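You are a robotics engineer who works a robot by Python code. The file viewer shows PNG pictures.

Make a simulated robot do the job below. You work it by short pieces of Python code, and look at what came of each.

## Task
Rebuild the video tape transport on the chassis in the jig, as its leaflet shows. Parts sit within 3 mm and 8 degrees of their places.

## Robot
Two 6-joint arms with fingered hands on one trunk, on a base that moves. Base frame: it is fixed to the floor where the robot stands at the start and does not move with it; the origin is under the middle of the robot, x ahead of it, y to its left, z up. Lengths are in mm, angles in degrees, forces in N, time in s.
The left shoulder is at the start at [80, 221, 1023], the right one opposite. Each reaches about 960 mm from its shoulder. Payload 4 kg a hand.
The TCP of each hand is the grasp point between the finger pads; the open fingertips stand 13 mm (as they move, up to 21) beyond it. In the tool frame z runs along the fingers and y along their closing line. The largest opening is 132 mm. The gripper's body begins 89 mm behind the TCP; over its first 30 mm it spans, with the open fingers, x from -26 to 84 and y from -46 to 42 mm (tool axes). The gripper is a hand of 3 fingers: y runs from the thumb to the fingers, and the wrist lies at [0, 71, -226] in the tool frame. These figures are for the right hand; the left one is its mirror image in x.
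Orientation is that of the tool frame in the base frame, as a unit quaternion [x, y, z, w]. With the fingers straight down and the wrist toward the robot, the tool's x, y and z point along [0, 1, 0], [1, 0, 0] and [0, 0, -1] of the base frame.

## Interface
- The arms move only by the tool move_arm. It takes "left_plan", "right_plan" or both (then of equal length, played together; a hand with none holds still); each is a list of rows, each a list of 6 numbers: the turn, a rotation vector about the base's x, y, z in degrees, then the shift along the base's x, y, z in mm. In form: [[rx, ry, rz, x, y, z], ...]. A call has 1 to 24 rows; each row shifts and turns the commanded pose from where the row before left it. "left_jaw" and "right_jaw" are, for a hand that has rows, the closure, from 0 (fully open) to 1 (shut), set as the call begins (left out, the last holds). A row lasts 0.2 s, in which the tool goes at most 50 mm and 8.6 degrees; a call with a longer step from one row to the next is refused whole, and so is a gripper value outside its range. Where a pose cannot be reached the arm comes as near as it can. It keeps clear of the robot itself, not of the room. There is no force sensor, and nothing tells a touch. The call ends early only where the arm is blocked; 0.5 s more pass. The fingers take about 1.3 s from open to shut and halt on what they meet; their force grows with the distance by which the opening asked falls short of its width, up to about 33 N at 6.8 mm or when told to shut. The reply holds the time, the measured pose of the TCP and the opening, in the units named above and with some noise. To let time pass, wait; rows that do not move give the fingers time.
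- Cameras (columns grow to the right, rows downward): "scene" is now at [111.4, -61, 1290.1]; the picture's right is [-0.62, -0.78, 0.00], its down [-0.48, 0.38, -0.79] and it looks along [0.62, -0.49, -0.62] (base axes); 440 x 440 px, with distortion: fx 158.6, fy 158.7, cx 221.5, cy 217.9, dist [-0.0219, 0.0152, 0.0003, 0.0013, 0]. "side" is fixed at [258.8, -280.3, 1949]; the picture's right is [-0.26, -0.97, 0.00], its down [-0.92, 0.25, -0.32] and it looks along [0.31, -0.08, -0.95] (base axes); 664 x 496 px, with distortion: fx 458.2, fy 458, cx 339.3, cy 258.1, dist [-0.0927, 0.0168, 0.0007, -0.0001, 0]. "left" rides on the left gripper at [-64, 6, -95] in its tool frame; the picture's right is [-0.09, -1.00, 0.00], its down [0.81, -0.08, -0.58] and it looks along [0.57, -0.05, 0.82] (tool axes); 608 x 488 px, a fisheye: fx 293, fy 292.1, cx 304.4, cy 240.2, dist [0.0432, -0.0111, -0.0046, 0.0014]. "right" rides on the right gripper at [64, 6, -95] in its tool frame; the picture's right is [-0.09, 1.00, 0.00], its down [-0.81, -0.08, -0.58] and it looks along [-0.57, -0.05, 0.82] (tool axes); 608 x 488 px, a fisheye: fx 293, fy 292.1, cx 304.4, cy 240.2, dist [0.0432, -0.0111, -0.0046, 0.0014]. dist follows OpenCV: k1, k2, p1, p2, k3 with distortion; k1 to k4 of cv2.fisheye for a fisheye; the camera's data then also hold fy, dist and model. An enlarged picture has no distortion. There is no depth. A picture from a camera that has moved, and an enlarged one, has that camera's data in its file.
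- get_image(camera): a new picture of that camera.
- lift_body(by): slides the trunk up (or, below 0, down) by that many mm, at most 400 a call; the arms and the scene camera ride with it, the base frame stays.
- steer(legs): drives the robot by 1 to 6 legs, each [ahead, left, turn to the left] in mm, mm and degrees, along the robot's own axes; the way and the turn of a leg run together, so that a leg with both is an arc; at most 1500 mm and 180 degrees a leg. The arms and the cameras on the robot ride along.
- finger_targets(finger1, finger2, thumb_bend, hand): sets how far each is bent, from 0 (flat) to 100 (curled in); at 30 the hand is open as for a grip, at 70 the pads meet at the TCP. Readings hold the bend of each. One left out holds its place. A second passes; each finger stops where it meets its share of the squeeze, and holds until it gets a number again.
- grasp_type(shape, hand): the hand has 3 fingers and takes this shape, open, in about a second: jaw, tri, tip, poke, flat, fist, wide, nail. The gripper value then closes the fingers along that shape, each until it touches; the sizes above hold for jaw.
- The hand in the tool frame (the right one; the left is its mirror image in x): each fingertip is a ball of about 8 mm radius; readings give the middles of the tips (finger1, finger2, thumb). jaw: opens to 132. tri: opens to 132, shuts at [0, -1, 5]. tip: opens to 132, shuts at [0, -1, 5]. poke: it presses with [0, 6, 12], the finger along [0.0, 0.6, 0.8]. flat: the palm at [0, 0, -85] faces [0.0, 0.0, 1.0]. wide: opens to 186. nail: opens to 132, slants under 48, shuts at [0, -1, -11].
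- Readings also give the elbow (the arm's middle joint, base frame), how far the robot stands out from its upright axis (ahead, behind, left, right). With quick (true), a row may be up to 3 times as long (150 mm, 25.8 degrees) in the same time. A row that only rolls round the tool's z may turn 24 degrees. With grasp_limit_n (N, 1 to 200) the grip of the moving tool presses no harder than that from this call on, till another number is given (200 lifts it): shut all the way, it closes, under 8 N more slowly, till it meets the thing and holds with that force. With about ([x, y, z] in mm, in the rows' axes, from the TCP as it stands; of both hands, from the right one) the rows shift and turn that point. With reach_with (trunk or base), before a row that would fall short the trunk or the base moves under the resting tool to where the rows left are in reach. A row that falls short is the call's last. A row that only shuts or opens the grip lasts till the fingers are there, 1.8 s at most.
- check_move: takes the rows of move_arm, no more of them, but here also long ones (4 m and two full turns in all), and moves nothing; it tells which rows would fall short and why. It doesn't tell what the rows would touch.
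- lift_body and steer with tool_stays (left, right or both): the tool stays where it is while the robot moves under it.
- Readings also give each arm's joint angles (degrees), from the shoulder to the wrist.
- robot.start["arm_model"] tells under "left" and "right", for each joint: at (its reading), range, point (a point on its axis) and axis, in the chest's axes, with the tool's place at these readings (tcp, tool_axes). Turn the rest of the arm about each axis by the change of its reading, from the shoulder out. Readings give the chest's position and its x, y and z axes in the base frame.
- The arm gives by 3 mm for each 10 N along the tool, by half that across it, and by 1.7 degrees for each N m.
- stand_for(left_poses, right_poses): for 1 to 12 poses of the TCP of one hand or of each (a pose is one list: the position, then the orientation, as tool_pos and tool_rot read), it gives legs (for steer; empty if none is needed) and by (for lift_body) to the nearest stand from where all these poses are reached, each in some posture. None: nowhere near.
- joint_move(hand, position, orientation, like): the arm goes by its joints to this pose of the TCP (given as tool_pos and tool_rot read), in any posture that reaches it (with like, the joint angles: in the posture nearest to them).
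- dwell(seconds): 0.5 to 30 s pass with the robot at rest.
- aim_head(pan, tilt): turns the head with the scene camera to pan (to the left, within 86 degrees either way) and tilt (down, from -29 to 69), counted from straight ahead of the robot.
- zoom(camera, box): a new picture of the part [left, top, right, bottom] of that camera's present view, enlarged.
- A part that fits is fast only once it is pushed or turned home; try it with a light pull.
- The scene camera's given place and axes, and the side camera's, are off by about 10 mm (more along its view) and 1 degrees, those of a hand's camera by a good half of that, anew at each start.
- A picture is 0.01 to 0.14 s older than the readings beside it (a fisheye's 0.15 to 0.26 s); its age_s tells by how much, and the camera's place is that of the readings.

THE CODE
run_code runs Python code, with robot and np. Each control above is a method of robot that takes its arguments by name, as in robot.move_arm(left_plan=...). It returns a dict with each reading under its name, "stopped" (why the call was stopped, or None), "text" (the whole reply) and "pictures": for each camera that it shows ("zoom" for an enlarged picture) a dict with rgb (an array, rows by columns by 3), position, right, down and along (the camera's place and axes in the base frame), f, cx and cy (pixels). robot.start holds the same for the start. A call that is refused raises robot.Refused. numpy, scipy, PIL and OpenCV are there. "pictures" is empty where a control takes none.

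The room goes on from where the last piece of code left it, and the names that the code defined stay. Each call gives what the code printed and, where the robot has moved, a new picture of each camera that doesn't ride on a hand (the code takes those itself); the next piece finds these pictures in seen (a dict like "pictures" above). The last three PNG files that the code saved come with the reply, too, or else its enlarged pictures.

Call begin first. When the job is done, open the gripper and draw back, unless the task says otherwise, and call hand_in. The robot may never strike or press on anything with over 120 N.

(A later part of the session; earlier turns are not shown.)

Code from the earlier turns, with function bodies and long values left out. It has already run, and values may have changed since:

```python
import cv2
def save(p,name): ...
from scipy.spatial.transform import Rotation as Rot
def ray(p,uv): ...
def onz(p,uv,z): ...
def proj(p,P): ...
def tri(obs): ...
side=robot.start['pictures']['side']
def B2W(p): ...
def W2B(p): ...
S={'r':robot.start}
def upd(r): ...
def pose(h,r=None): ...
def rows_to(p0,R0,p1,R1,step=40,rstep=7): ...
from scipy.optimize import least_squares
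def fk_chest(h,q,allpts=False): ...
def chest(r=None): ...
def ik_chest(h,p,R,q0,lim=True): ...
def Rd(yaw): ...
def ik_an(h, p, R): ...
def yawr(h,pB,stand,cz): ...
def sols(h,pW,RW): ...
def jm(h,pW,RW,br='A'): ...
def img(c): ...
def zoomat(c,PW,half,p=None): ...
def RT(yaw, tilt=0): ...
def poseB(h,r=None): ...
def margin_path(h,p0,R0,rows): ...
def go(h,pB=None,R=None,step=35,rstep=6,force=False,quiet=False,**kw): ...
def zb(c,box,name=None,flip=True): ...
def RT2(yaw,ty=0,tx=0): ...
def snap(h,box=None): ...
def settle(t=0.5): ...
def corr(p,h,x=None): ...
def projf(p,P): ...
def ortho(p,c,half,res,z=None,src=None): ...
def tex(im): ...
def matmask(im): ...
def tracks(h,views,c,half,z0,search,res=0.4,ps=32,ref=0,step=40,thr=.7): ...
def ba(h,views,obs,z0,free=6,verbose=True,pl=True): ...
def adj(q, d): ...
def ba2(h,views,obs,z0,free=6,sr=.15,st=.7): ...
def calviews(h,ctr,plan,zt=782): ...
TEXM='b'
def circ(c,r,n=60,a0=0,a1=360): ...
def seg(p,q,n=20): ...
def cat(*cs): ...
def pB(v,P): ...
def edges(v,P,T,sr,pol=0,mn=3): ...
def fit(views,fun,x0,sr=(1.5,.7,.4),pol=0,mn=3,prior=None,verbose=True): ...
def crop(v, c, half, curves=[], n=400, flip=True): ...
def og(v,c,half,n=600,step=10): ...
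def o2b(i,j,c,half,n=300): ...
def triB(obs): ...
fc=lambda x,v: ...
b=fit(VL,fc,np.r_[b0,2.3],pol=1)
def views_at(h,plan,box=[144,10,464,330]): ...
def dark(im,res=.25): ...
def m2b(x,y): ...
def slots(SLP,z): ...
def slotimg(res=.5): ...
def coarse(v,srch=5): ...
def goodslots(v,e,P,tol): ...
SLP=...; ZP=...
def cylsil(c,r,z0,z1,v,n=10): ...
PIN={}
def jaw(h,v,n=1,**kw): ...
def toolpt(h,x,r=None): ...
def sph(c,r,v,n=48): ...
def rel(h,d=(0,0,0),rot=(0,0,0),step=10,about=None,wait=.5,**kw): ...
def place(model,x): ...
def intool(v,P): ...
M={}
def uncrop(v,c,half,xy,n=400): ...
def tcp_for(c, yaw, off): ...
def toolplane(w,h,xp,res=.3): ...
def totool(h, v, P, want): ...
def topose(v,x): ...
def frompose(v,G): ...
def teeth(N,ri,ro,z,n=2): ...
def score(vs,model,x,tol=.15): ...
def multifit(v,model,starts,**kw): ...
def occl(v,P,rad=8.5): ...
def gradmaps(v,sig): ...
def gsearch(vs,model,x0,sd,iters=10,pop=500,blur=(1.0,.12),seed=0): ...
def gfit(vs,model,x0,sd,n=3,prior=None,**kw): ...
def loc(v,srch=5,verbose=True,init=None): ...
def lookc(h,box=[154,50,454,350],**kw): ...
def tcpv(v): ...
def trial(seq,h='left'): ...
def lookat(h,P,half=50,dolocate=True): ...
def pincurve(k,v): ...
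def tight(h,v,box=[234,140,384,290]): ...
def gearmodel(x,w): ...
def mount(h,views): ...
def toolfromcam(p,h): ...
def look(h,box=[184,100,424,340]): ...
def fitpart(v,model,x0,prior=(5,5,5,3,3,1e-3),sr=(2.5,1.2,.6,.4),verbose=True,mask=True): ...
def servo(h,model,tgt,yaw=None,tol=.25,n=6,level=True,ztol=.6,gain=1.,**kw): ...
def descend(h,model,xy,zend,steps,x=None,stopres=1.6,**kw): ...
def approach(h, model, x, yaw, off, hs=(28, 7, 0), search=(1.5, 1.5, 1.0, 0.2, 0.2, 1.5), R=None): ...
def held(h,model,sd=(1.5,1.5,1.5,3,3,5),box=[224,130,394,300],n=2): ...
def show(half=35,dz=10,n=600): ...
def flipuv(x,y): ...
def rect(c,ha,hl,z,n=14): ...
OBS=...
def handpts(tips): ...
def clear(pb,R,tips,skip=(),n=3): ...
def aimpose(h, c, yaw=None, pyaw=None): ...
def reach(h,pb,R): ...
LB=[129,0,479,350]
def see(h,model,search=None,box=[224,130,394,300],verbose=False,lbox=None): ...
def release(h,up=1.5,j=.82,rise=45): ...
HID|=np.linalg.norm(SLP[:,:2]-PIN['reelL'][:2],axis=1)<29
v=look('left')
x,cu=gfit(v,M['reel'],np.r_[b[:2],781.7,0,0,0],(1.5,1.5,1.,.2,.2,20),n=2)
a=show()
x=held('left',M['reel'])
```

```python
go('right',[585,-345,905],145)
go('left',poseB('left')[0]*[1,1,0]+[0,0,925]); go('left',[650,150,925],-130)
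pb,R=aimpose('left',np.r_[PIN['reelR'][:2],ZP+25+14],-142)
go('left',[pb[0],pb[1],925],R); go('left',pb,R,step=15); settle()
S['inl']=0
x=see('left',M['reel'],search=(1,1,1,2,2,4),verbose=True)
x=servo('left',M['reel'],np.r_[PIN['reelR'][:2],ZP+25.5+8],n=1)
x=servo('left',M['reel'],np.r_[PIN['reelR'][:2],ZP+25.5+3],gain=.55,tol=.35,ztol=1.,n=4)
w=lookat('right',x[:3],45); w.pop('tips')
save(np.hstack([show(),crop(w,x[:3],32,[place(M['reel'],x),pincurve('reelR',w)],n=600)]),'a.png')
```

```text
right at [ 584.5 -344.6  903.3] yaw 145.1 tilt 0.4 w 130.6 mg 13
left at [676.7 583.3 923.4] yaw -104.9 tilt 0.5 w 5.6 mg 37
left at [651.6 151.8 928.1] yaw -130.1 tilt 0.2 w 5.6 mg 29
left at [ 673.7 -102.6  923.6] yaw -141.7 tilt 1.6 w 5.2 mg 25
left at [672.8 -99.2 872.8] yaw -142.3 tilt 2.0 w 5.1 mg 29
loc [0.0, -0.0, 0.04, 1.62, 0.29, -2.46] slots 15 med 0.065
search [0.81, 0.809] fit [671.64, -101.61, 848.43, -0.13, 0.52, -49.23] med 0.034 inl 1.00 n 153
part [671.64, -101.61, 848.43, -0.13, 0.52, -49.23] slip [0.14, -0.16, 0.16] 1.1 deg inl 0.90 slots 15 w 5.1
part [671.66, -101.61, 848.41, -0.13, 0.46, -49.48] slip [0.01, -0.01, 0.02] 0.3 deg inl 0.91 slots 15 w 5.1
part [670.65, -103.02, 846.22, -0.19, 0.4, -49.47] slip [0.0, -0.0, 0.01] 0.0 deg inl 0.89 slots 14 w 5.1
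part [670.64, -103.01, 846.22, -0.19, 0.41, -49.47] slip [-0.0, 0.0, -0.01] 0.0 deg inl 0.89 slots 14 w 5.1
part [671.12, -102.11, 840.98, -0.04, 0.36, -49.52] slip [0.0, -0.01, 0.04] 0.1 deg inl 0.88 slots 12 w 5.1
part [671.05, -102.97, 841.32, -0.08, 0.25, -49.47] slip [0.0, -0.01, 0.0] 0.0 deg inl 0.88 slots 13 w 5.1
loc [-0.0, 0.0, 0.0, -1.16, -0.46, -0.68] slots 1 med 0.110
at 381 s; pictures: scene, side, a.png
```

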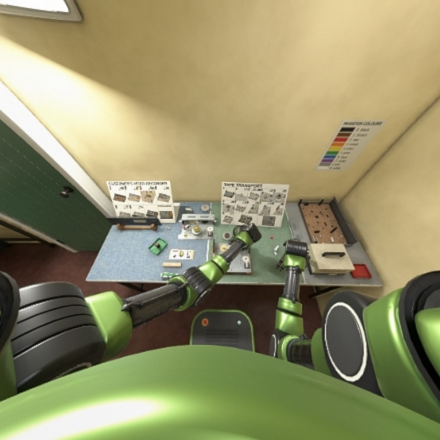

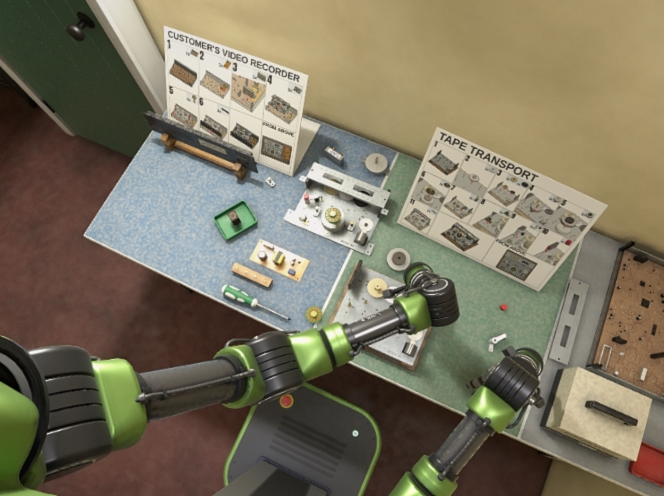

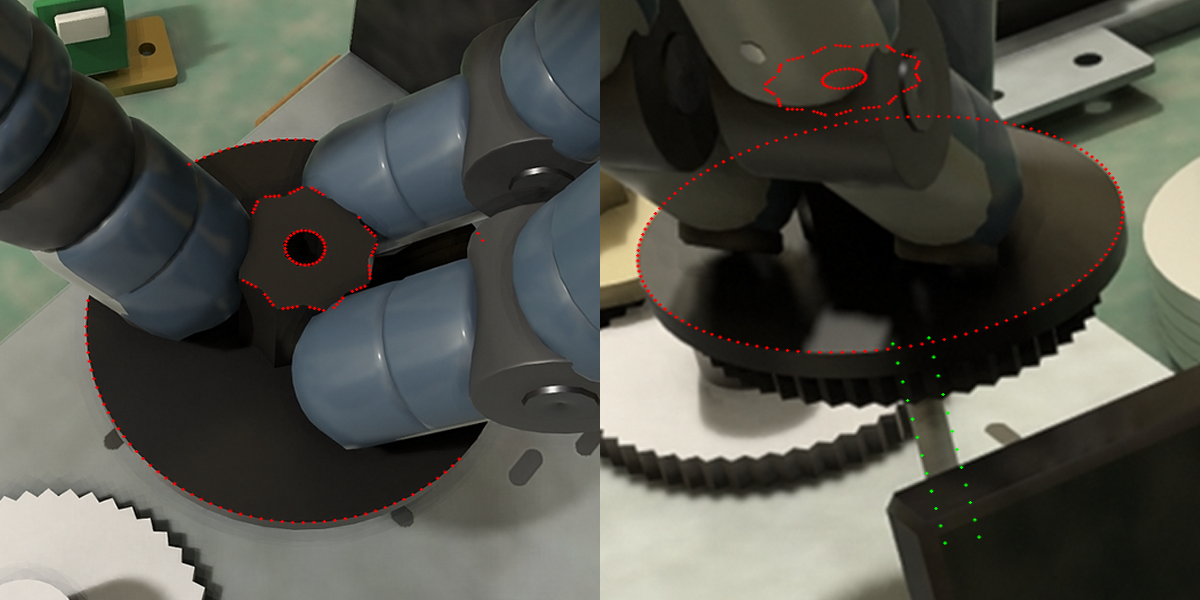

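```python
x=descend('left',M['reel'],PIN['reelR'][:2],ZP-1.2,[3,2.5,2.5,5,5,5,3,2,2],x)
w=lookat('right',x[:3],45,False)
save(np.hstack([show(),crop(w,x[:3]+[0,10,5],40,[],n=600)]),'a.png')
```

```text
part [672.02, -102.88, 838.37, -0.07, 0.29, -49.28] slip [-0.01, 0.01, -0.02] 0.2 deg inl 0.87 slots 13 w 5.1
   lag 0.05  off [ 0.92 -0.03]
part [670.87, -102.97, 836.35, 0.25, -0.16, -49.72] slip [0.0, 0.03, -0.05] 0.7 deg inl 0.88 slots 11 w 5.1
   lag 0.52  off [-0.23 -0.12]
part [671.51, -102.62, 833.73, 0.43, 0.26, -49.54] slip [-0.15, 0.12, -0.1] 0.5 deg inl 0.84 slots 11 w 5.1
   lag 0.41  off [0.41 0.22]
part [671.2, -102.83, 829.07, 0.69, 0.36, -49.11] slip [-0.13, -0.03, 0.0] 0.5 deg inl 0.79 slots 10 w 5.1
   lag 0.74  off [0.1  0.02]
part [671.04, -102.53, 824.52, 0.37, -0.23, -49.2] slip [0.24, -0.07, 0.08] 0.7 deg inl 0.80 slots 10 w 5.1
   lag 1.20  off [-0.06  0.31]
part [671.43, -102.86, 819.94, 0.15, -0.06, -49.23] slip [-0.1, 0.06, -0.06] 0.3 deg inl 0.80 slots 9 w 5.3
   lag 1.61  off [ 0.33 -0.02]
   resistance
at 389 s; pictures: scene, side, a.png
```

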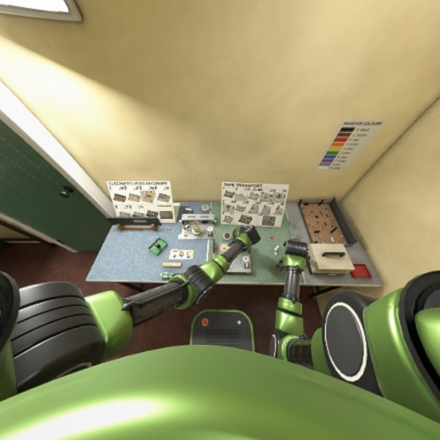

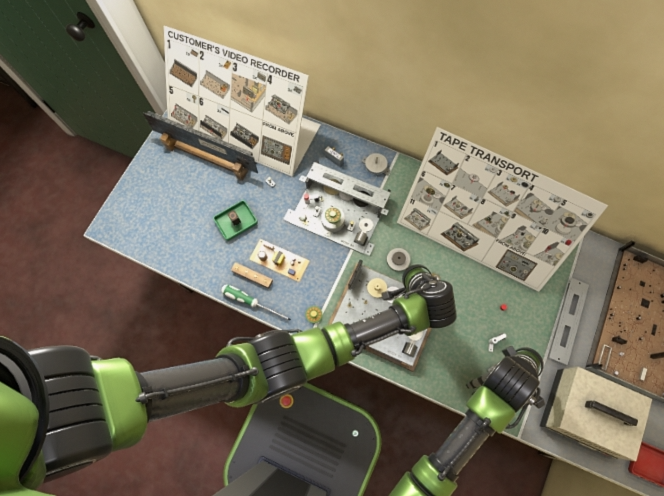

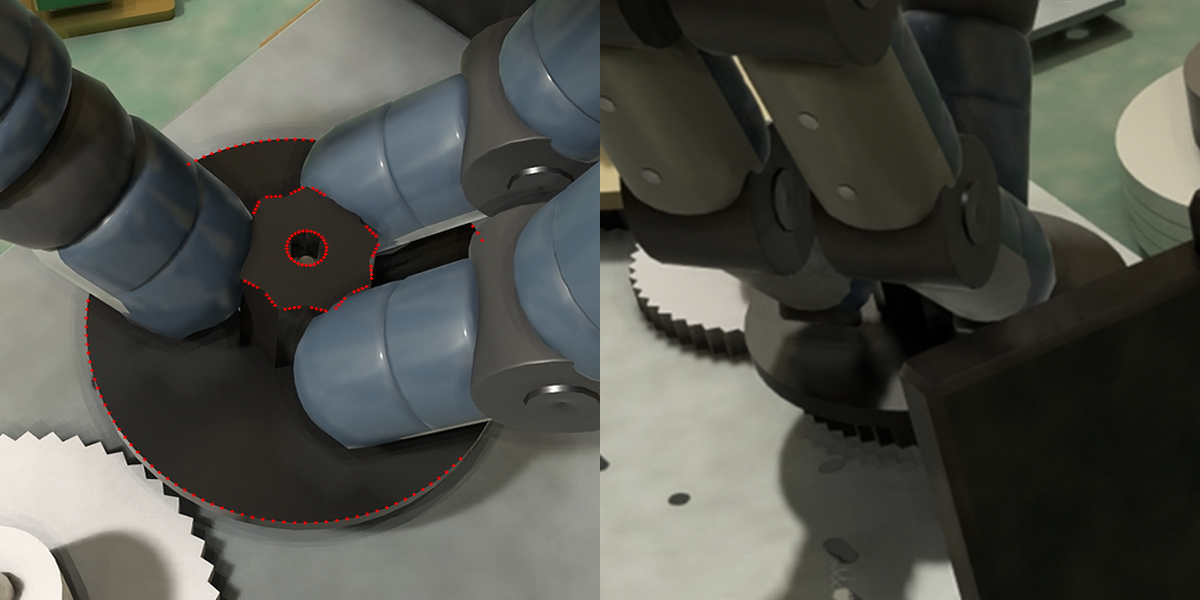

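```python
x=descend('left',M['reel'],PIN['reelR'][:2],ZP-1.8,[2.5,2.5,2,2],x)
w=lookat('right',x[:3],45,False)
save(np.hstack([show(),crop(w,x[:3]+[0,10,5],40,[],n=600)]),'a.png')
```

```text
part [670.76, -102.8, 816.56, 0.04, -0.39, -48.73] slip [0.17, -0.11, 0.04] 0.5 deg inl 0.76 slots 9 w 5.3
   lag -0.88  off [-0.35  0.05]
part [670.86, -102.91, 814.09, 0.16, -0.56, -48.6] slip [0.01, -0.09, 0.03] 0.2 deg inl 0.71 slots 9 w 5.4
   lag -0.84  off [-0.24 -0.06]
part [671.37, -102.88, 813.38, 0.16, -0.3, -48.75] slip [-0.07, 0.14, -0.2] 0.3 deg inl 0.73 slots 8 w 5.6
   lag 0.44  off [ 0.27 -0.03]
part [671.17, -102.91, 813.35, 0.13, -0.36, -48.87] slip [0.06, 0.15, -0.26] 0.1 deg inl 0.73 slots 8 w 5.5
   lag 2.18  off [ 0.07 -0.06]
   resistance
at 395 s; pictures: scene, side, a.png
```

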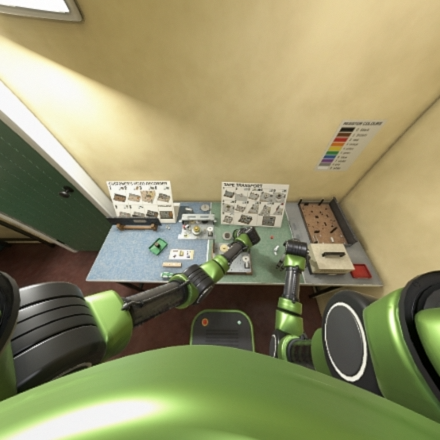

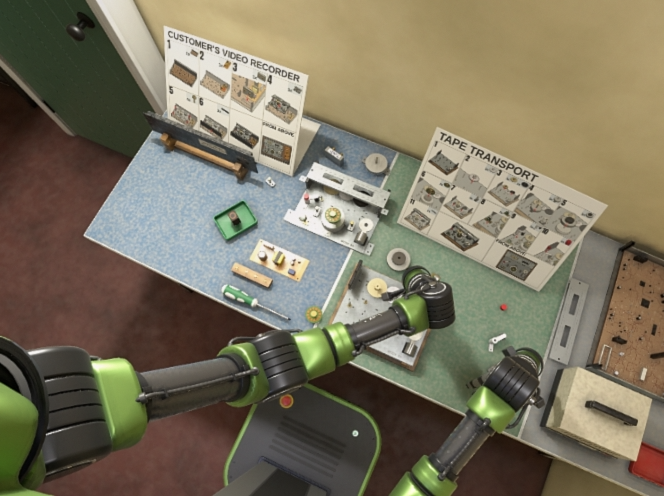

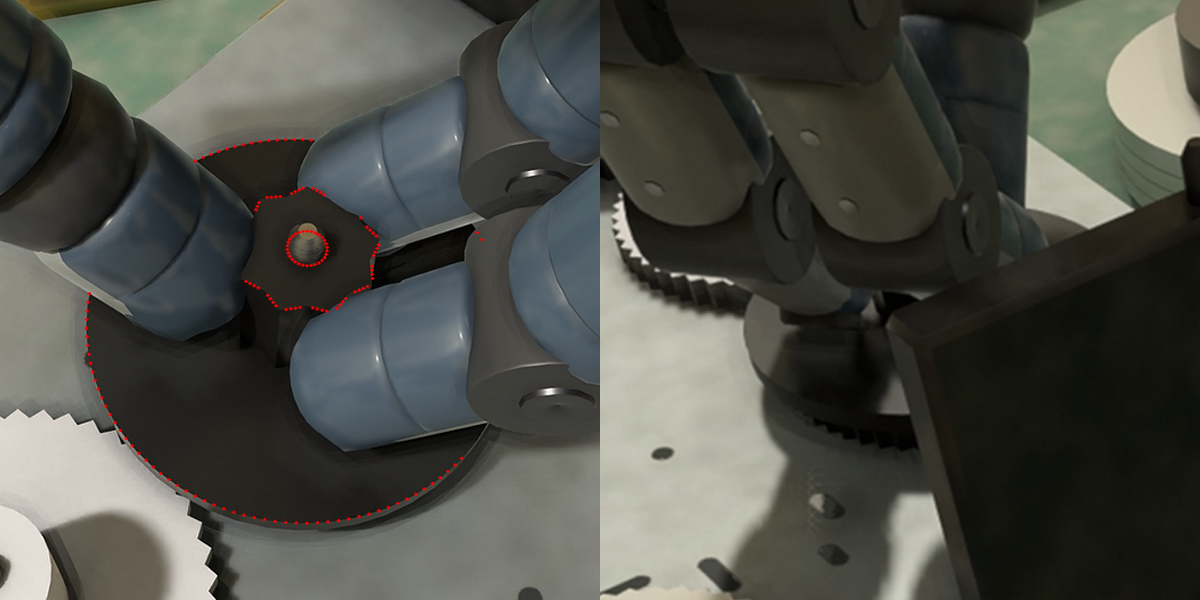

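```python
release('left',3.2)
v=lookc('left',LB); xs,cu=gfit(v,M['reel'],x,(.5,.5,.5,1,1,20),n=1); a=crop(v,x[:3]+[0,20,8],80,[cu],n=600)
HID|=np.linalg.norm(SLP[:,:2]-PIN['reelR'][:2],axis=1)<29; OBS['bhub']=('c',PIN['reelR'][:2],8,839)
go('left',poseB('left')[0]*[1,1,0]+[0,0,930]); go('left',[700,160,960],-110); settle()
for k,uv,z in [('ldrum',(376,163),800),('backmid',(398,151),782),('guideA',(271,182),790),('tuner',(333,155),800),('sampleBR',(389,192),835),('sampleBL',(312,162),835),('leafLtop',(437,127),1000)]: print(k,W2B(onz(side,uv,z)).round(0))
w=corr(img('left'),'left'); save(np.hstack([a[:488,:],w['rgb'][::-1,::-1]]),'a.png')
z=zb('side',[345,135,415,205],'b.png',False)
```

```text
loc [-0.01, -0.0, 0.0, 1.0, -0.34, -2.21] slots 16 med 0.060
search [0.731] fit [671.13, -102.16, 813.44, 0.1, -0.08, -51.25] med 0.065 inl 0.84 n 192
left at [ 672.4 -100.4  930.1] yaw -142.3 tilt 1.9 w 23.3 mg 26
left at [698.5 157.5 960.4] yaw -110.1 tilt 0.2 w 23.3 mg 16
ldrum [1033.  133.  800.]
backmid [1108.   92.  782.]
guideA [859. 381. 790.]
tuner [1006.  255.  800.]
sampleBR [945.  60. 835.]
sampleBL [942. 290. 835.]
leafLtop [1075.    4. 1000.]
at 403 s; pictures: scene, side, a.png, b.png
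```

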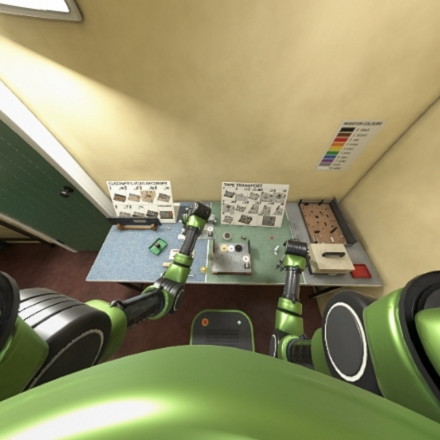

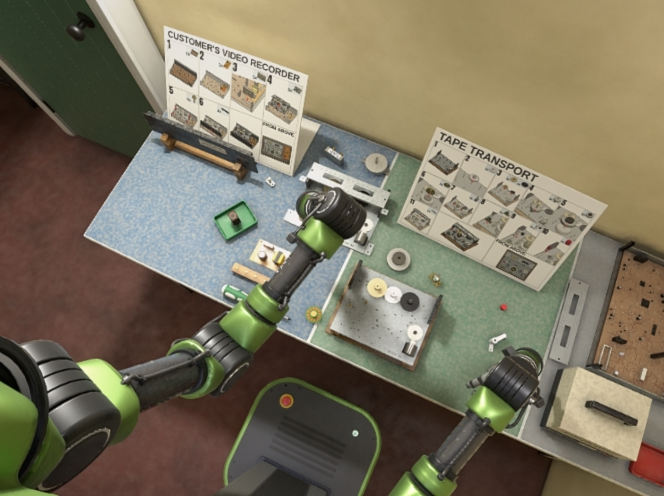

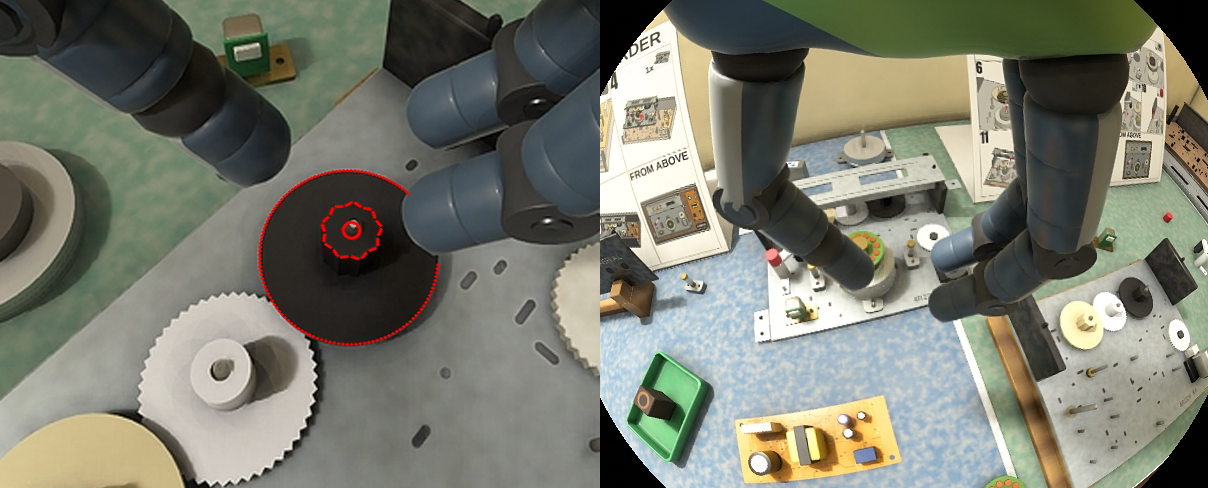

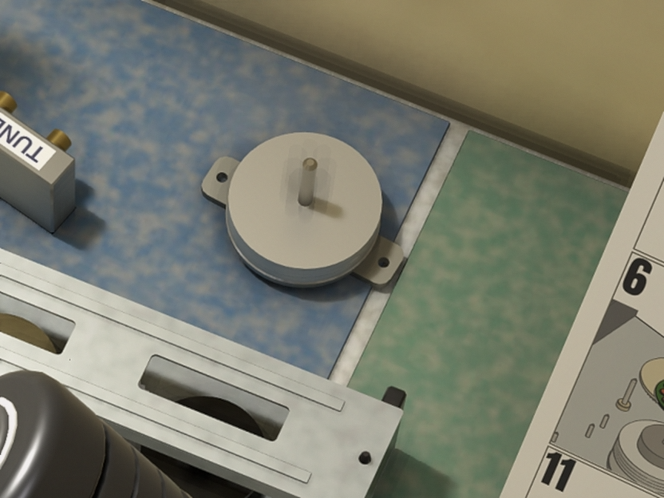

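```python
l0={'position':np.array([688.7,157.6,578.3]),'right':np.array([-0.8747,-0.0933,-0.4755]),'down':np.array([-0.3422,0.8138,0.4698]),'along':np.array([0.3432,0.5737,-0.7437]),'f':293.,'fy':292.1,'cx':304.4,'cy':240.2,'dist':np.array([0.0432,-0.0111,-0.0046,0.0014]),'model':'fisheye'}
sc=robot.start['pictures']['scene']
print('shelf corner',triB([(l0,(218,46)),(sc,(122,283))])); print('foot',triB([(l0,(353,104)),(sc,(122,323))]))
save(cv2.resize(sc['rgb'][240:350,40:280],None,fx=4,fy=4,interpolation=cv2.INTER_CUBIC),'a.png')
def scan(h,pb,st,cz,ty=0,yaws=range(-180,180,15)):
    s=''
    for yaw in yaws:
        R=(Rd(yaw)*Rot.from_euler('y',ty,degrees=True)).as_matrix(); sol=ik_an(h,np.array(pb,float)-[st[0],st[1],cz],R)
        mg=max([o[1] for o in sol if o[0][5]<0],default=-99); s+='#' if mg>8 else '+' if mg>0 else '.'
        if yaw in(-105,-15,75): s+='|'
    return s
for st in[(150,0),(200,-60),(250,-60),(300,-60)]:
    for cz in(1150,1250,1350):
        print(st,cz,scan('left',(1033,133,800),st,cz),scan('left',(1033,133,920),st,cz),scan('left',(1033,133,800),st,cz,15))
```

```text
shelf corner (array([751.9 , 802.52, 157.59]), [4.95, 4.95])
foot (array([529.57, 742.36,   9.03]), [2.34, 2.34])
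(150, 0) 1150 ......|......|......|...... ......|......|......|...... ......|......|......|......
(150, 0) 1250 ......|......|......|...... ......|......|......|...... ......|......|......|......
(150, 0) 1350 ......|......|......|...... ......|......|......|...... ......|......|......|......
(200, -60) 1150 .##...|......|......|...##+ .###..|......|......|...##+ .#####|#.....|......|.....#
(200, -60) 1250 ......|......|......|...... .###..|......|......|...##+ .####.|......|......|......
(200, -60) 1350 ......|......|......|...... .#....|......|......|.....# ......|......|......|......
(250, -60) 1150 .#####|......|......|#####+ .+####|#.....|......|#####+ .#####|##+...|......|...##+
(250, -60) 1250 .####.|......|......|..#### .#####|#.....|......|#####+ .#####|##....|......|....##
(250, -60) 1350 .#....|......|......|.....# .####.|......|......|.####+ +#####|......|......|......
(300, -60) 1150 .#####|++....|.....+|#####+ .+###+|......|......|.+###+ .#####|#+....|......|.####+
(300, -60) 1250 .#####|##....|.....#|#####+ .#####|+.....|.....+|+####+ .#####|##++..|......|..####
(300, -60) 1350 .####.|......|......|.##### .#####|##....|.....#|#####+ .#####|##....|......|....##
at 403 s; pictures: a.png
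```

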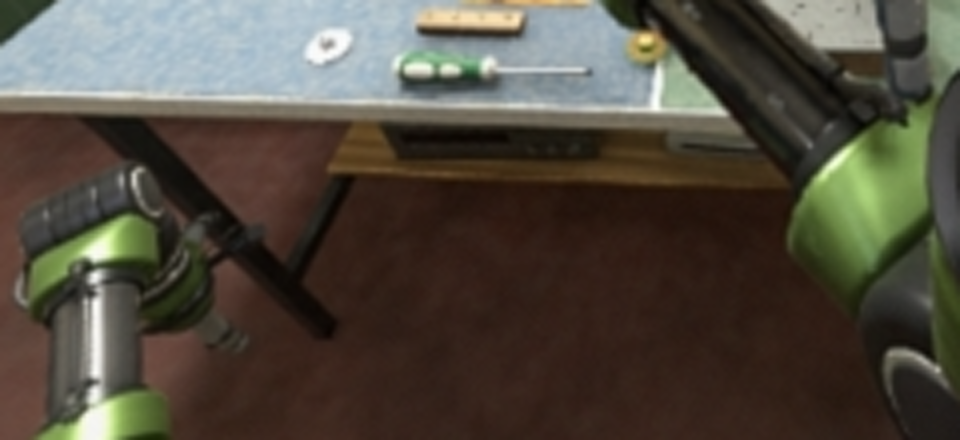

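```python
def rng(h,pb,st,cz,ty=0,mm=4):
    ok=[]
    for yaw in range(-270,0,5) if h=='left' else range(0,270,5):
        R=(Rd(yaw)*Rot.from_euler('y',ty,degrees=True)).as_matrix(); sol=ik_an(h,np.array(pb,float)-[st[0],st[1],cz],R)
        ok.append((yaw,max([o[1] for o in sol if o[0][5]<0],default=-99)>mm))
    out=[];s=None
    for y,k in ok+[(999,False)]:
        if k and s is None: s=y
        if not k and s is not None: out.append((s,ly));s=None
        ly=y
    return out
for st,cz in[((150,0),1485),((150,0),1560),((200,0),1485),((200,0),1560),((300,-60),1485),((300,-60),1560),((150,-120),1560)]:
    print('place',st,cz,rng('left',(577,-57,830),st,cz),rng('left',(577,-57,900),st,cz))
for st,cz in[((300,-60),1250),((300,-60),1300),((330,0),1300),((330,0),1350),((330,100),1300)]:
    print('pick',st,cz,rng('left',(1033,133,800),st,cz),rng('left',(1033,133,920),st,cz))
for ty in(0,-20,-35):
    print(ty,reach('right',np.array([660,-310,1230.]),RT(130,ty)))
```

```text
place (150, 0) 1485 [(-270, -230), (-210, -90)] [(-270, -230), (-205, -110)]
place (150, 0) 1560 [(-270, -225), (-210, -60), (-20, -5)] [(-270, -230), (-210, -85)]
place (200, 0) 1485 [(-270, -235), (-215, -100)] [(-270, -235), (-210, -120)]
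place (200, 0) 1560 [(-270, -230), (-215, -5)] [(-270, -235), (-215, -100)]
place (300, -60) 1485 [(-270, -235), (-220, -115)] [(-270, -240), (-215, -130)]
place (300, -60) 1560 [(-270, -235), (-220, -80), (-15, -5)] [(-270, -235), (-220, -110)]
place (150, -120) 1560 [(-270, -215), (-195, -5)] [(-270, -215), (-195, -85)]
pick (300, -60) 1250 [(-270, -195), (-170, -75)] [(-270, -195), (-165, -90)]
pick (300, -60) 1300 [(-270, -195), (-170, -90)] [(-270, -195), (-170, -80)]
pick (330, 0) 1300 [(-270, -200), (-175, -75)] [(-270, -200), (-175, -95)]
pick (330, 0) 1350 [(-270, -200), (-175, -95)] [(-270, -200), (-175, -80)]
pick (330, 100) 1300 [(-270, -210), (-185, -100)] [(-270, -210), (-185, -95)]
0 (-4, array([   6.,   27.,    0.,  127.,  -31., -119., -159.]))
-20 (3, array([  15.,   20.,    0.,  136.,  -10., -112., -145.]))
-35 (7, array([  23.,   13.,    0.,  140.,    5., -102., -136.]))
at 403 s; pictures: none, as the robot has not moved
```

```python
go('right',[620,-330,1020],RT(130,-12)); go('right',[690,-320,1200],RT(130,-32))
go('left',[680,170,980],-140)
r=upd(robot.steer(legs=[[150,-60,0]])); print(r['robot x, y, heading'],W2B(r['chest position']),poseB('left'),poseB('right'))
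print(r['stands out'])
```

```text
right at [ 620.6 -331.3 1020.8] yaw 129.9 tilt 11.7 w 130.6 mg 17
right at [ 688.6 -317.7 1198.7] yaw 130.0 tilt 31.9 w 130.6 mg 14
left at [680.8 171.5 978.8] yaw -139.9 tilt 0.3 w 23.3 mg 18
[192.1, -234.0, -39.4] [ 299.25  -57.69 1483.5 ] (array([827.25, 113.57, 980.6 ]), np.float64(-139.7516825621883), np.float64(0.162078710944412)) (array([ 834.83, -378.  , 1198.8 ]), np.float64(130.1039427722741), np.float64(31.938572066920962))
[602.0, 290.0, 307.0, 414.0]
at 411 s; pictures: scene, side
```

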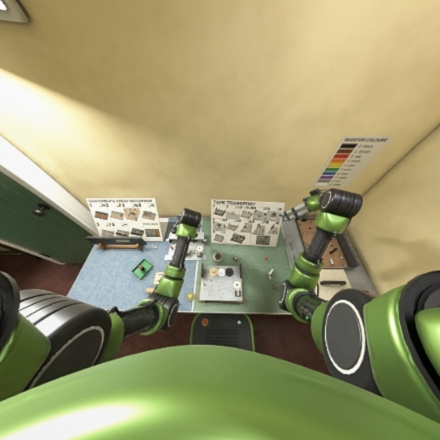

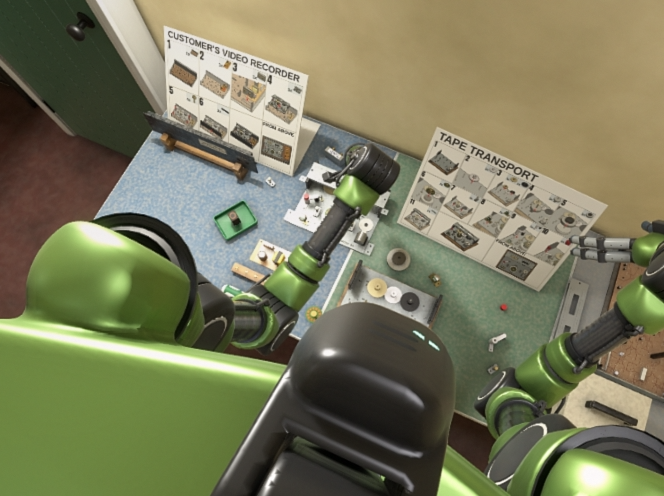

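```python
go('left',[950,135,990],-140)
print(rng('left',(950,135,990),(299,-58),1295))
r=upd(robot.lift_body(by=-190,tool_stays='left')); print(poseB('left'),poseB('right'),r['left_elbow'],r['right_elbow'],r['chest position'])
jaw('left',.4)
DV_=[]
for pb,yaw in[((980,150,930),-120),((1000,135,900),-150)]:
    go('left',pb,yaw); settle(); DV_.append(look('left',[194,70,414,290]))
w=corr(img('left'),'left')
save(np.hstack([DV_[0]['rgb'][::-1,::-1],DV_[1]['rgb'][::-1,::-1]]),'a.png'); save(og(w,(1030,130,782),110,700,20),'b.png')
```

```text
left at [949.3 133.6 988.7] yaw -139.8 tilt 0.1 w 23.3 mg 31
[(-250, -200), (-165, -115)]
(array([950.77, 133.22, 989.7 ]), np.float64(-139.7516825621883), np.float64(0.162078710944412)) (array([ 836.32, -376.51, 1010.4 ]), np.float64(130.0252685321671), np.float64(31.939688851297316)) [561.7, -297.8, 1008.3] [175.6, -562.2, 937.7] [193.8, -236.7, 1292.2]
left at [980.5 149.7 930.9] yaw -120.4 tilt 0.3 w 79.2 mg 14
left at [1000.5  134.9  900.7] yaw -150.1 tilt 0.5 w 79.2 mg 19
at 421 s; pictures: scene, side, a.png, b.png
```

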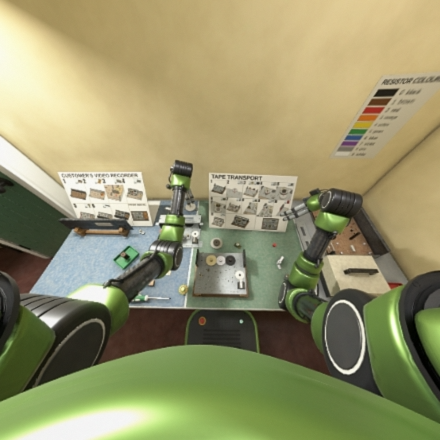

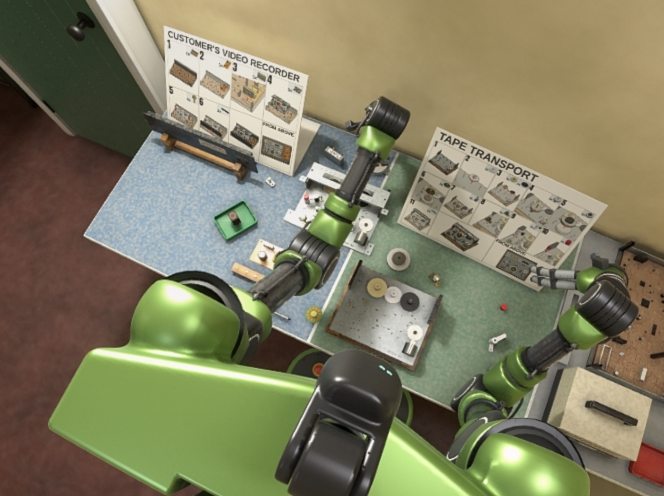

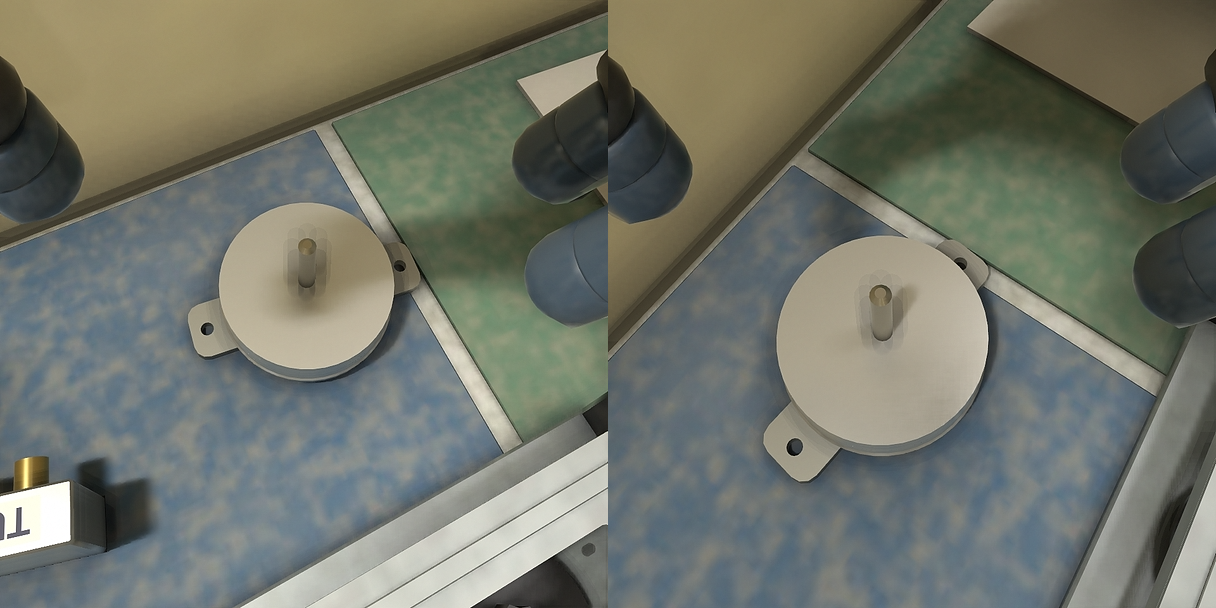

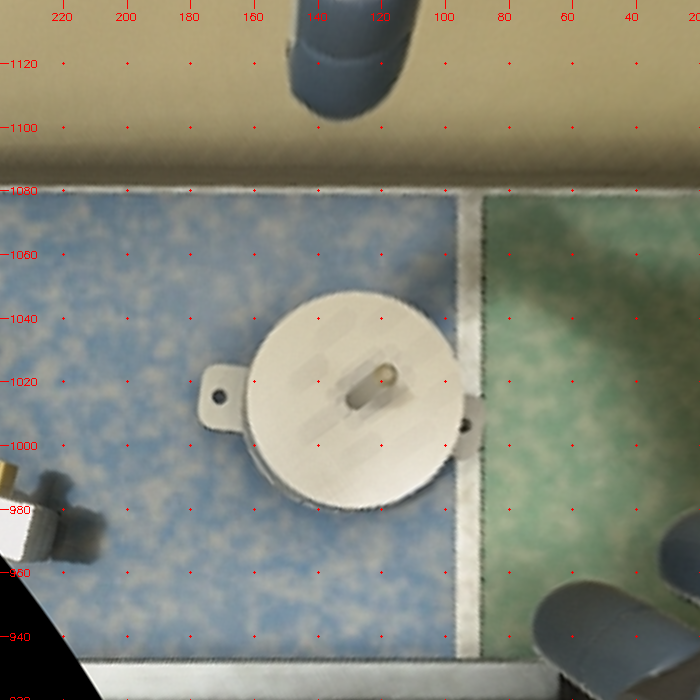

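```python
go('left',[1010,120,885],-100); settle(); DV_.append(look('left',[194,70,414,290])); w2=corr(img('left'),'left')
go('left',[1000,150,870],-140); settle(); DV_.append(look('left',[194,70,414,290])); w3=corr(img('left'),'left')
def alignviews(views,c,half,z0,h='left',mode='b'):
    # make several views agree on the bench texture around c; returns adjusted views
    global TEXM
    TEXM=mode; raws=[v['raw'] for v in views]; obs,O=tracks(h,raws,c,half,z0,4,res=.25,ps=24,step=24,thr=.7)
    pid=obs[:,0].astype(int);vid=obs[:,1].astype(int);cnt=np.bincount(pid)
    def f(x):
        Dd=x.reshape(-1,6);P=np.zeros((len(obs),2))
        for k,v in enumerate(views):
            m=vid==k;q=adj(v,Dd[k]);d=W2B(((obs[m,2]-q['cx'])/q['f'])[:,None]*q['right']+((obs[m,3]-q['cy'])/q['fy'])[:,None]*q['down']+q['along']);o=W2B(q['position']);P[m]=(o+d*((z0-o[2])/d[:,2])[:,None])[:,:2]
        e=(P-np.stack([np.bincount(pid,P[:,i])/cnt for i in range(2)],1)[pid]).ravel()/.1
        return np.r_[np.sign(e)*np.sqrt(np.log1p(e*e)),(Dd/[.06,.06,.06,.7,.7,.7]).ravel()]
    s=least_squares(f,np.zeros(6*len(views))); print('align',len(obs),np.median(abs(s.fun[:2*len(obs)]))*.1,s.x.reshape(-1,6)[:,3:].round(1).tolist())
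    return [adj(v,d) for v,d in zip(views,s.x.reshape(-1,6))]
DA=alignviews(DV_,(1010,150),90,782)
t=fit(DA,fc,[1010.5,132,800,31],sr=(3,2,1,.5)); h1=fit(DA,fc,[1015.3,170,785,2.3],pol=1); h2=fit(DA[:1]+DA[2:3],fc,[1006.3,94,h1[2],2.3],pol=1,prior=[9,9,.1,.1])
sh=fit(DA,lambda x,v:cylsil(x[:2],x[2],t[2]+2,t[2]+16,v),[t[0],t[1],2.5],sr=(.6,.4))
save(np.vstack([np.hstack([crop(v,t[:3],52,[fc(t,0),fc(h1,0),fc(h2,0),np.array([[t[0],t[1],t[2]+z] for z in range(0,41,5)])],n=600) for v in DA[i:i+2]]) for i in(0,2)]),'a.png')
save(np.hstack([w2['rgb'][::-1,::-1],w3['rgb'][::-1,::-1]]),'b.png')
```

```text
left at [1010.1  120.9  882.9] yaw -99.8 tilt 0.7 w 79.2 mg 13
left at [999.  150.8 870.1] yaw -139.8 tilt 0.5 w 79.2 mg 16
align 381 0.013026170057588658 [[0.7, -0.5, 1.2], [-0.5, 0.5, 0.2], [-0.1, -0.4, -1.0], [-0.1, 0.4, -0.9]]
fit [1009.99, 134.07, 802.05, 31.02] med 0.023 inl 1.00 n 238
fit [1014.38, 171.88, 785.96, 2.31] med 0.017 inl 1.00 n 215
fit [1006.2, 95.84, 782.6, 1.46] med 0.038 inl 0.87 n 60
fit [1009.79, 133.97, 2.82] med 0.153 inl 0.61 n 59
at 426 s; pictures: scene, side, a.png, b.png
```

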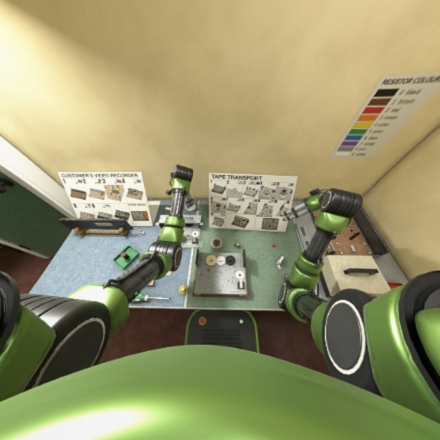

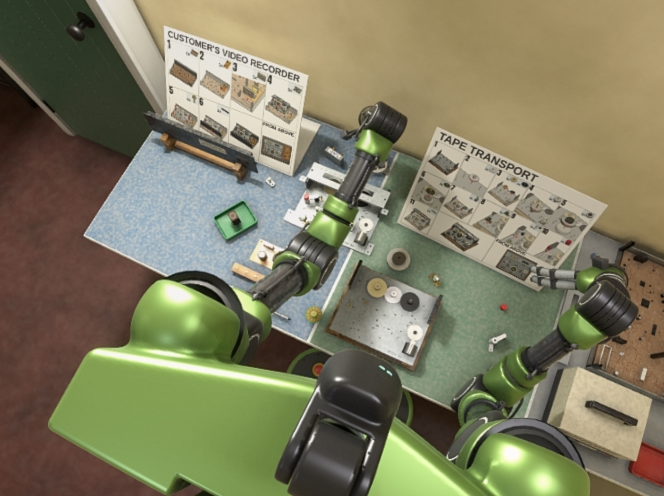

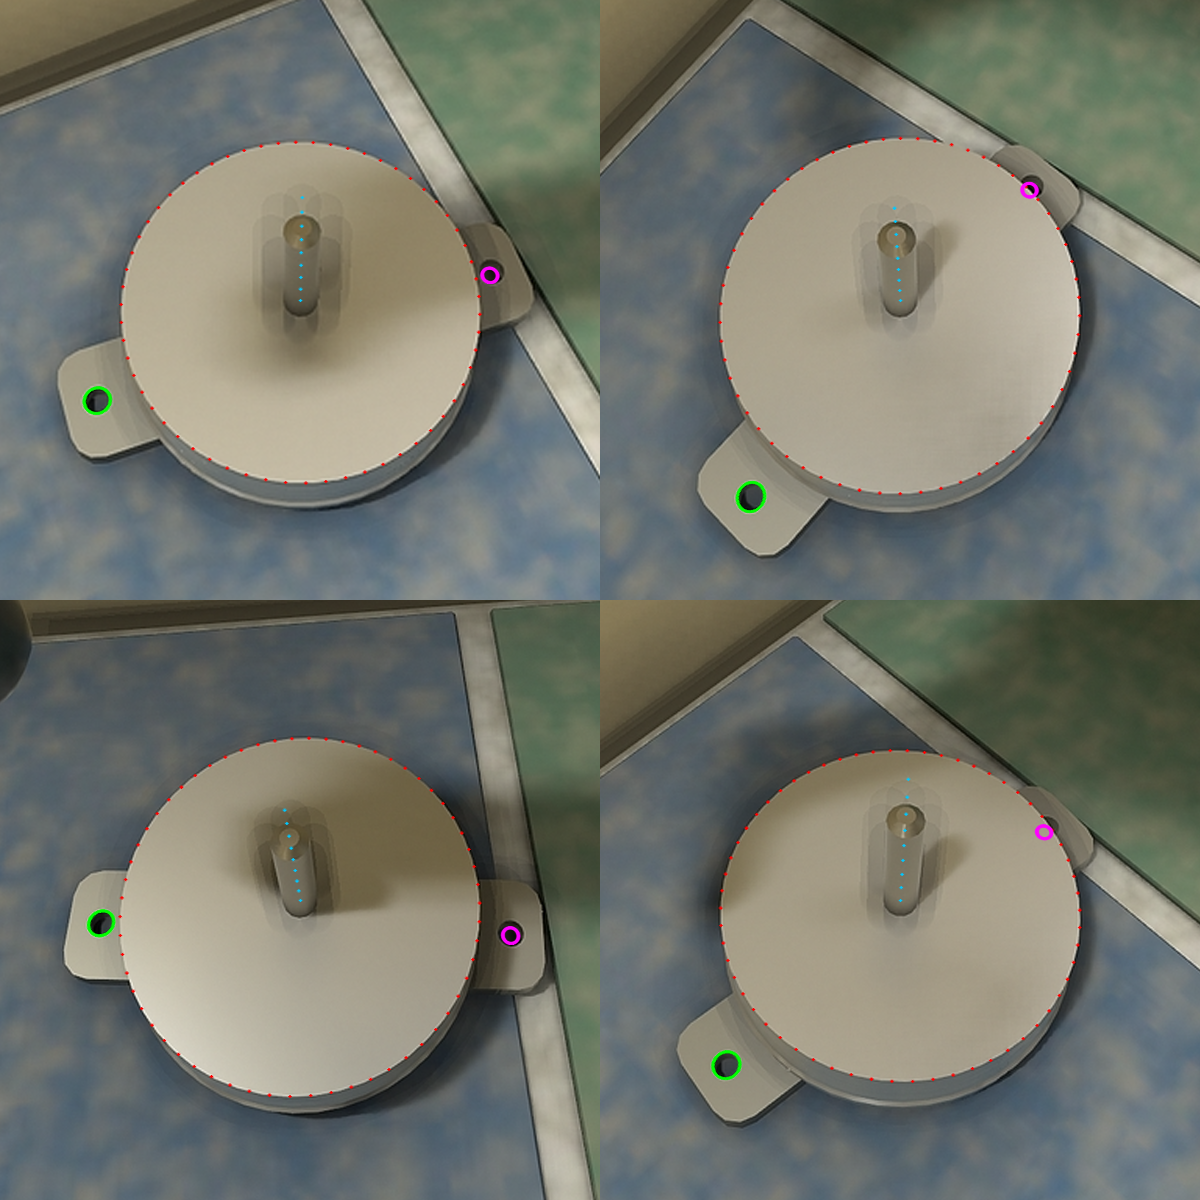

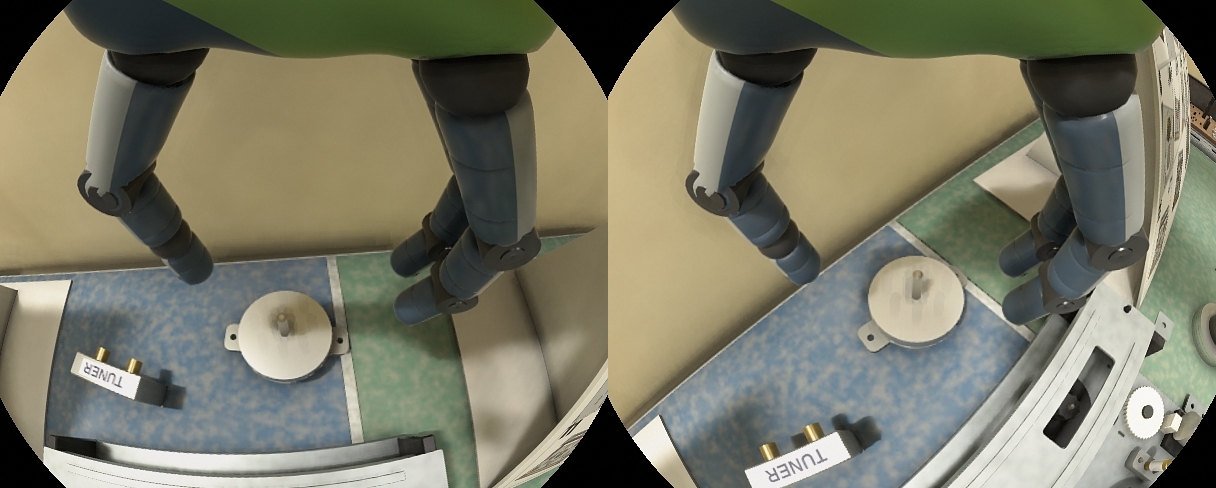

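```python
fl=lambda x,y:(607-x,487-y)
print('bar corner',triB([(w2,fl(441,449)),(w3,fl(499,283))]))
for z in (834,):
    a=og(w2,(940,130,z),110,600,20); b_=og(w3,(940,130,z),110,600,20)
save(np.hstack([a,b_]),'a.png')
w=corr(img('left'),'left'); save(np.hstack([toolplane(w,'left',-21),toolplane(w,'left',-9)]),'b.png'); print(S['r']['left_fingertips'])
```

```text
bar corner (array([922.76,  62.25, 840.43]), [2.47, 2.47])
[[-12.5, 47.0, 5.8], [12.0, 46.5, 5.0], [-0.4, -48.3, 4.2]]
at 426 s; pictures: a.png, b.png
```

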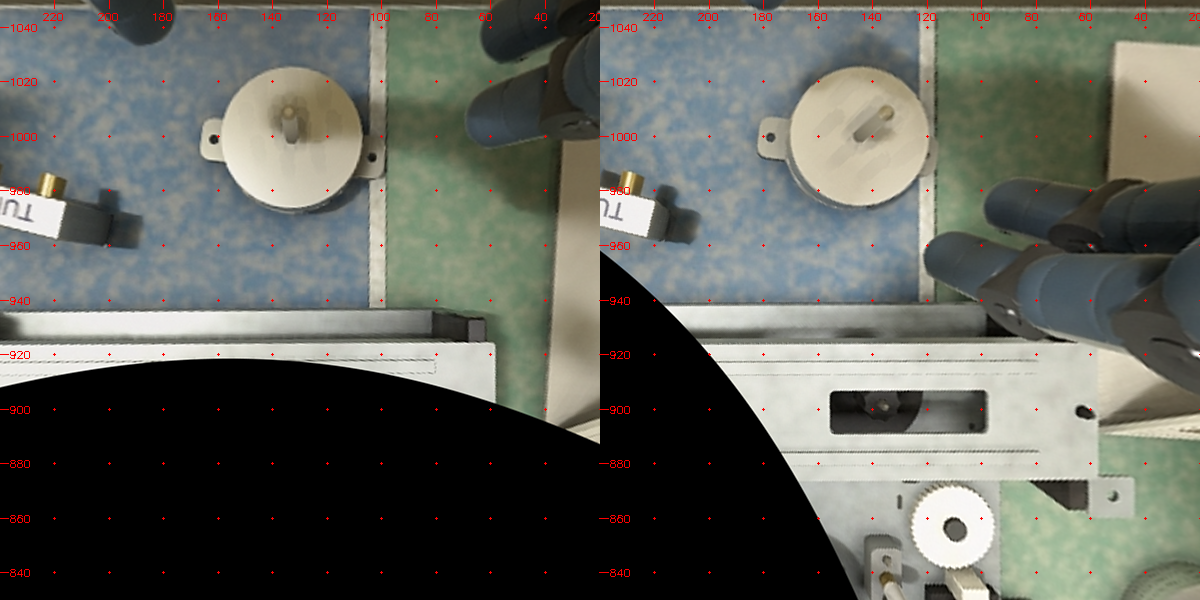

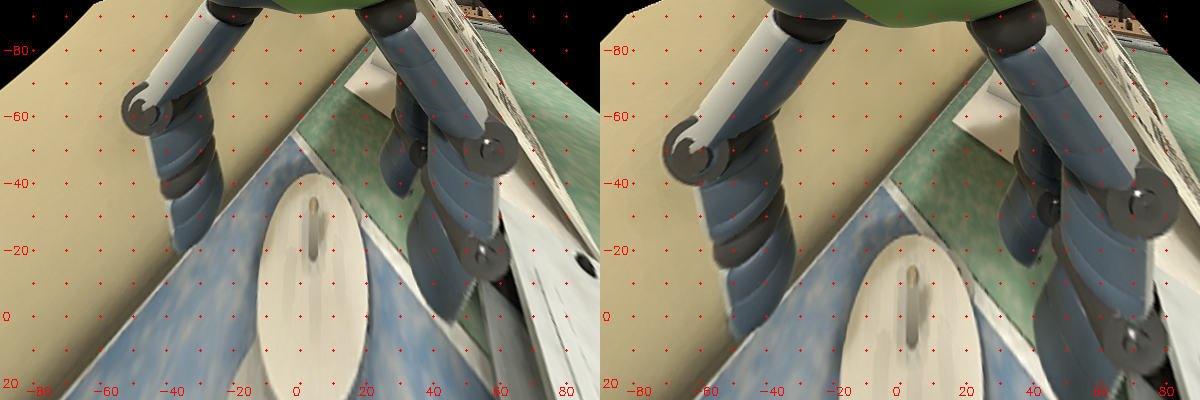

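```python
for st,cz in[((150,-250),1500),((150,-250),1560),((150,-350),1485),((150,-350),1540),((100,-350),1485),((100,-350),1540)]:
    print('place',st,cz,rng('left',(577,-57,830),st,cz),rng('left',(577,-57,900),st,cz))
def ear(sg):
    return cat(circ([sg*38.2,0,4],2.3,24),seg([sg*45,-6,4],[sg*45,6,4],8),seg([sg*32,9.6,4],[sg*41,9.6,4],8),seg([sg*32,-9.6,4],[sg*41,-9.6,4],8))
def ldrum(x,v):
    m=cat(ear(1),ear(-1)); P=place(m,x)[0]; o=W2B(v['position']); s=(x[2]+20-P[:,2])/(o[2]-P[:,2]); Q=P+(o-P)*s[:,None]; k=np.linalg.norm(Q[:,:2]-x[:2],axis=1)>31.8
    return cat((m[0][k],m[1][k]),circ([0,0,20],31.02,150))
xd=np.array([1010,134.07,782,0,0,83.4])
e1=fit(DA,lambda p,v:place(cat(seg([p[0],-6,4],[p[0],6,4],8),seg([33,p[1],4],[41,p[1],4],8),seg([33,-p[1],4],[41,-p[1],4],8)),xd),[45,9.6],sr=(1.,.5,.3))
def ear(sg):
    return cat(circ([sg*38.15,0,4],2.3,24),seg([sg*e1[0],-5,4],[sg*e1[0],5,4],8),seg([sg*32,e1[1],4],[sg*40,e1[1],4],8),seg([sg*32,-e1[1],4],[sg*40,-e1[1],4],8))
jaw('left',.46); print(S['r']['left_gripper_width'])
go('left',tcp_for(xd[:3],-157,[0,1,90]),-157); settle()
v=look('left',[174,60,434,320]); x,cu=gfit(v,ldrum,xd,(1.5,1.5,1.5,.2,.2,1),n=1); print(intool(v,x[:3]))
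w=corr(img('left'),'left')
save(np.hstack([crop(v,x[:3]+[0,0,15],70,[cu],n=488),w['rgb'][::-1,::-1]]),'a.png')
```

```text
place (150, -250) 1500 [(-270, -195), (-175, -60)] [(-270, -195), (-175, -80)]
place (150, -250) 1560 [(-270, -195), (-175, -20)] [(-270, -195), (-175, -65)]
place (150, -350) 1485 [(-270, -180), (-160, -50)] [(-270, -180), (-160, -70)]
place (150, -350) 1540 [(-270, -175), (-160, -25)] [(-270, -180), (-160, -55)]
place (100, -350) 1485 [(-270, -180), (-160, -45)] [(-270, -180), (-160, -65)]
place (100, -350) 1540 [(-270, -180), (-160, -5)] [(-270, -180), (-160, -50)]
fit [44.78, 10.03] med 0.016 inl 0.89 n 64
71.2
left at [1010.3  133.1  870.7] yaw -156.8 tilt 0.1 w 71.3 mg 19
search [0.893] fit [1010.32, 132.2, 781.39, -0.11, 0.0, 83.46] med 0.025 inl 0.98 n 205
[-0.51  0.75 89.3 ]
at 429 s; pictures: scene, side, a.png
```

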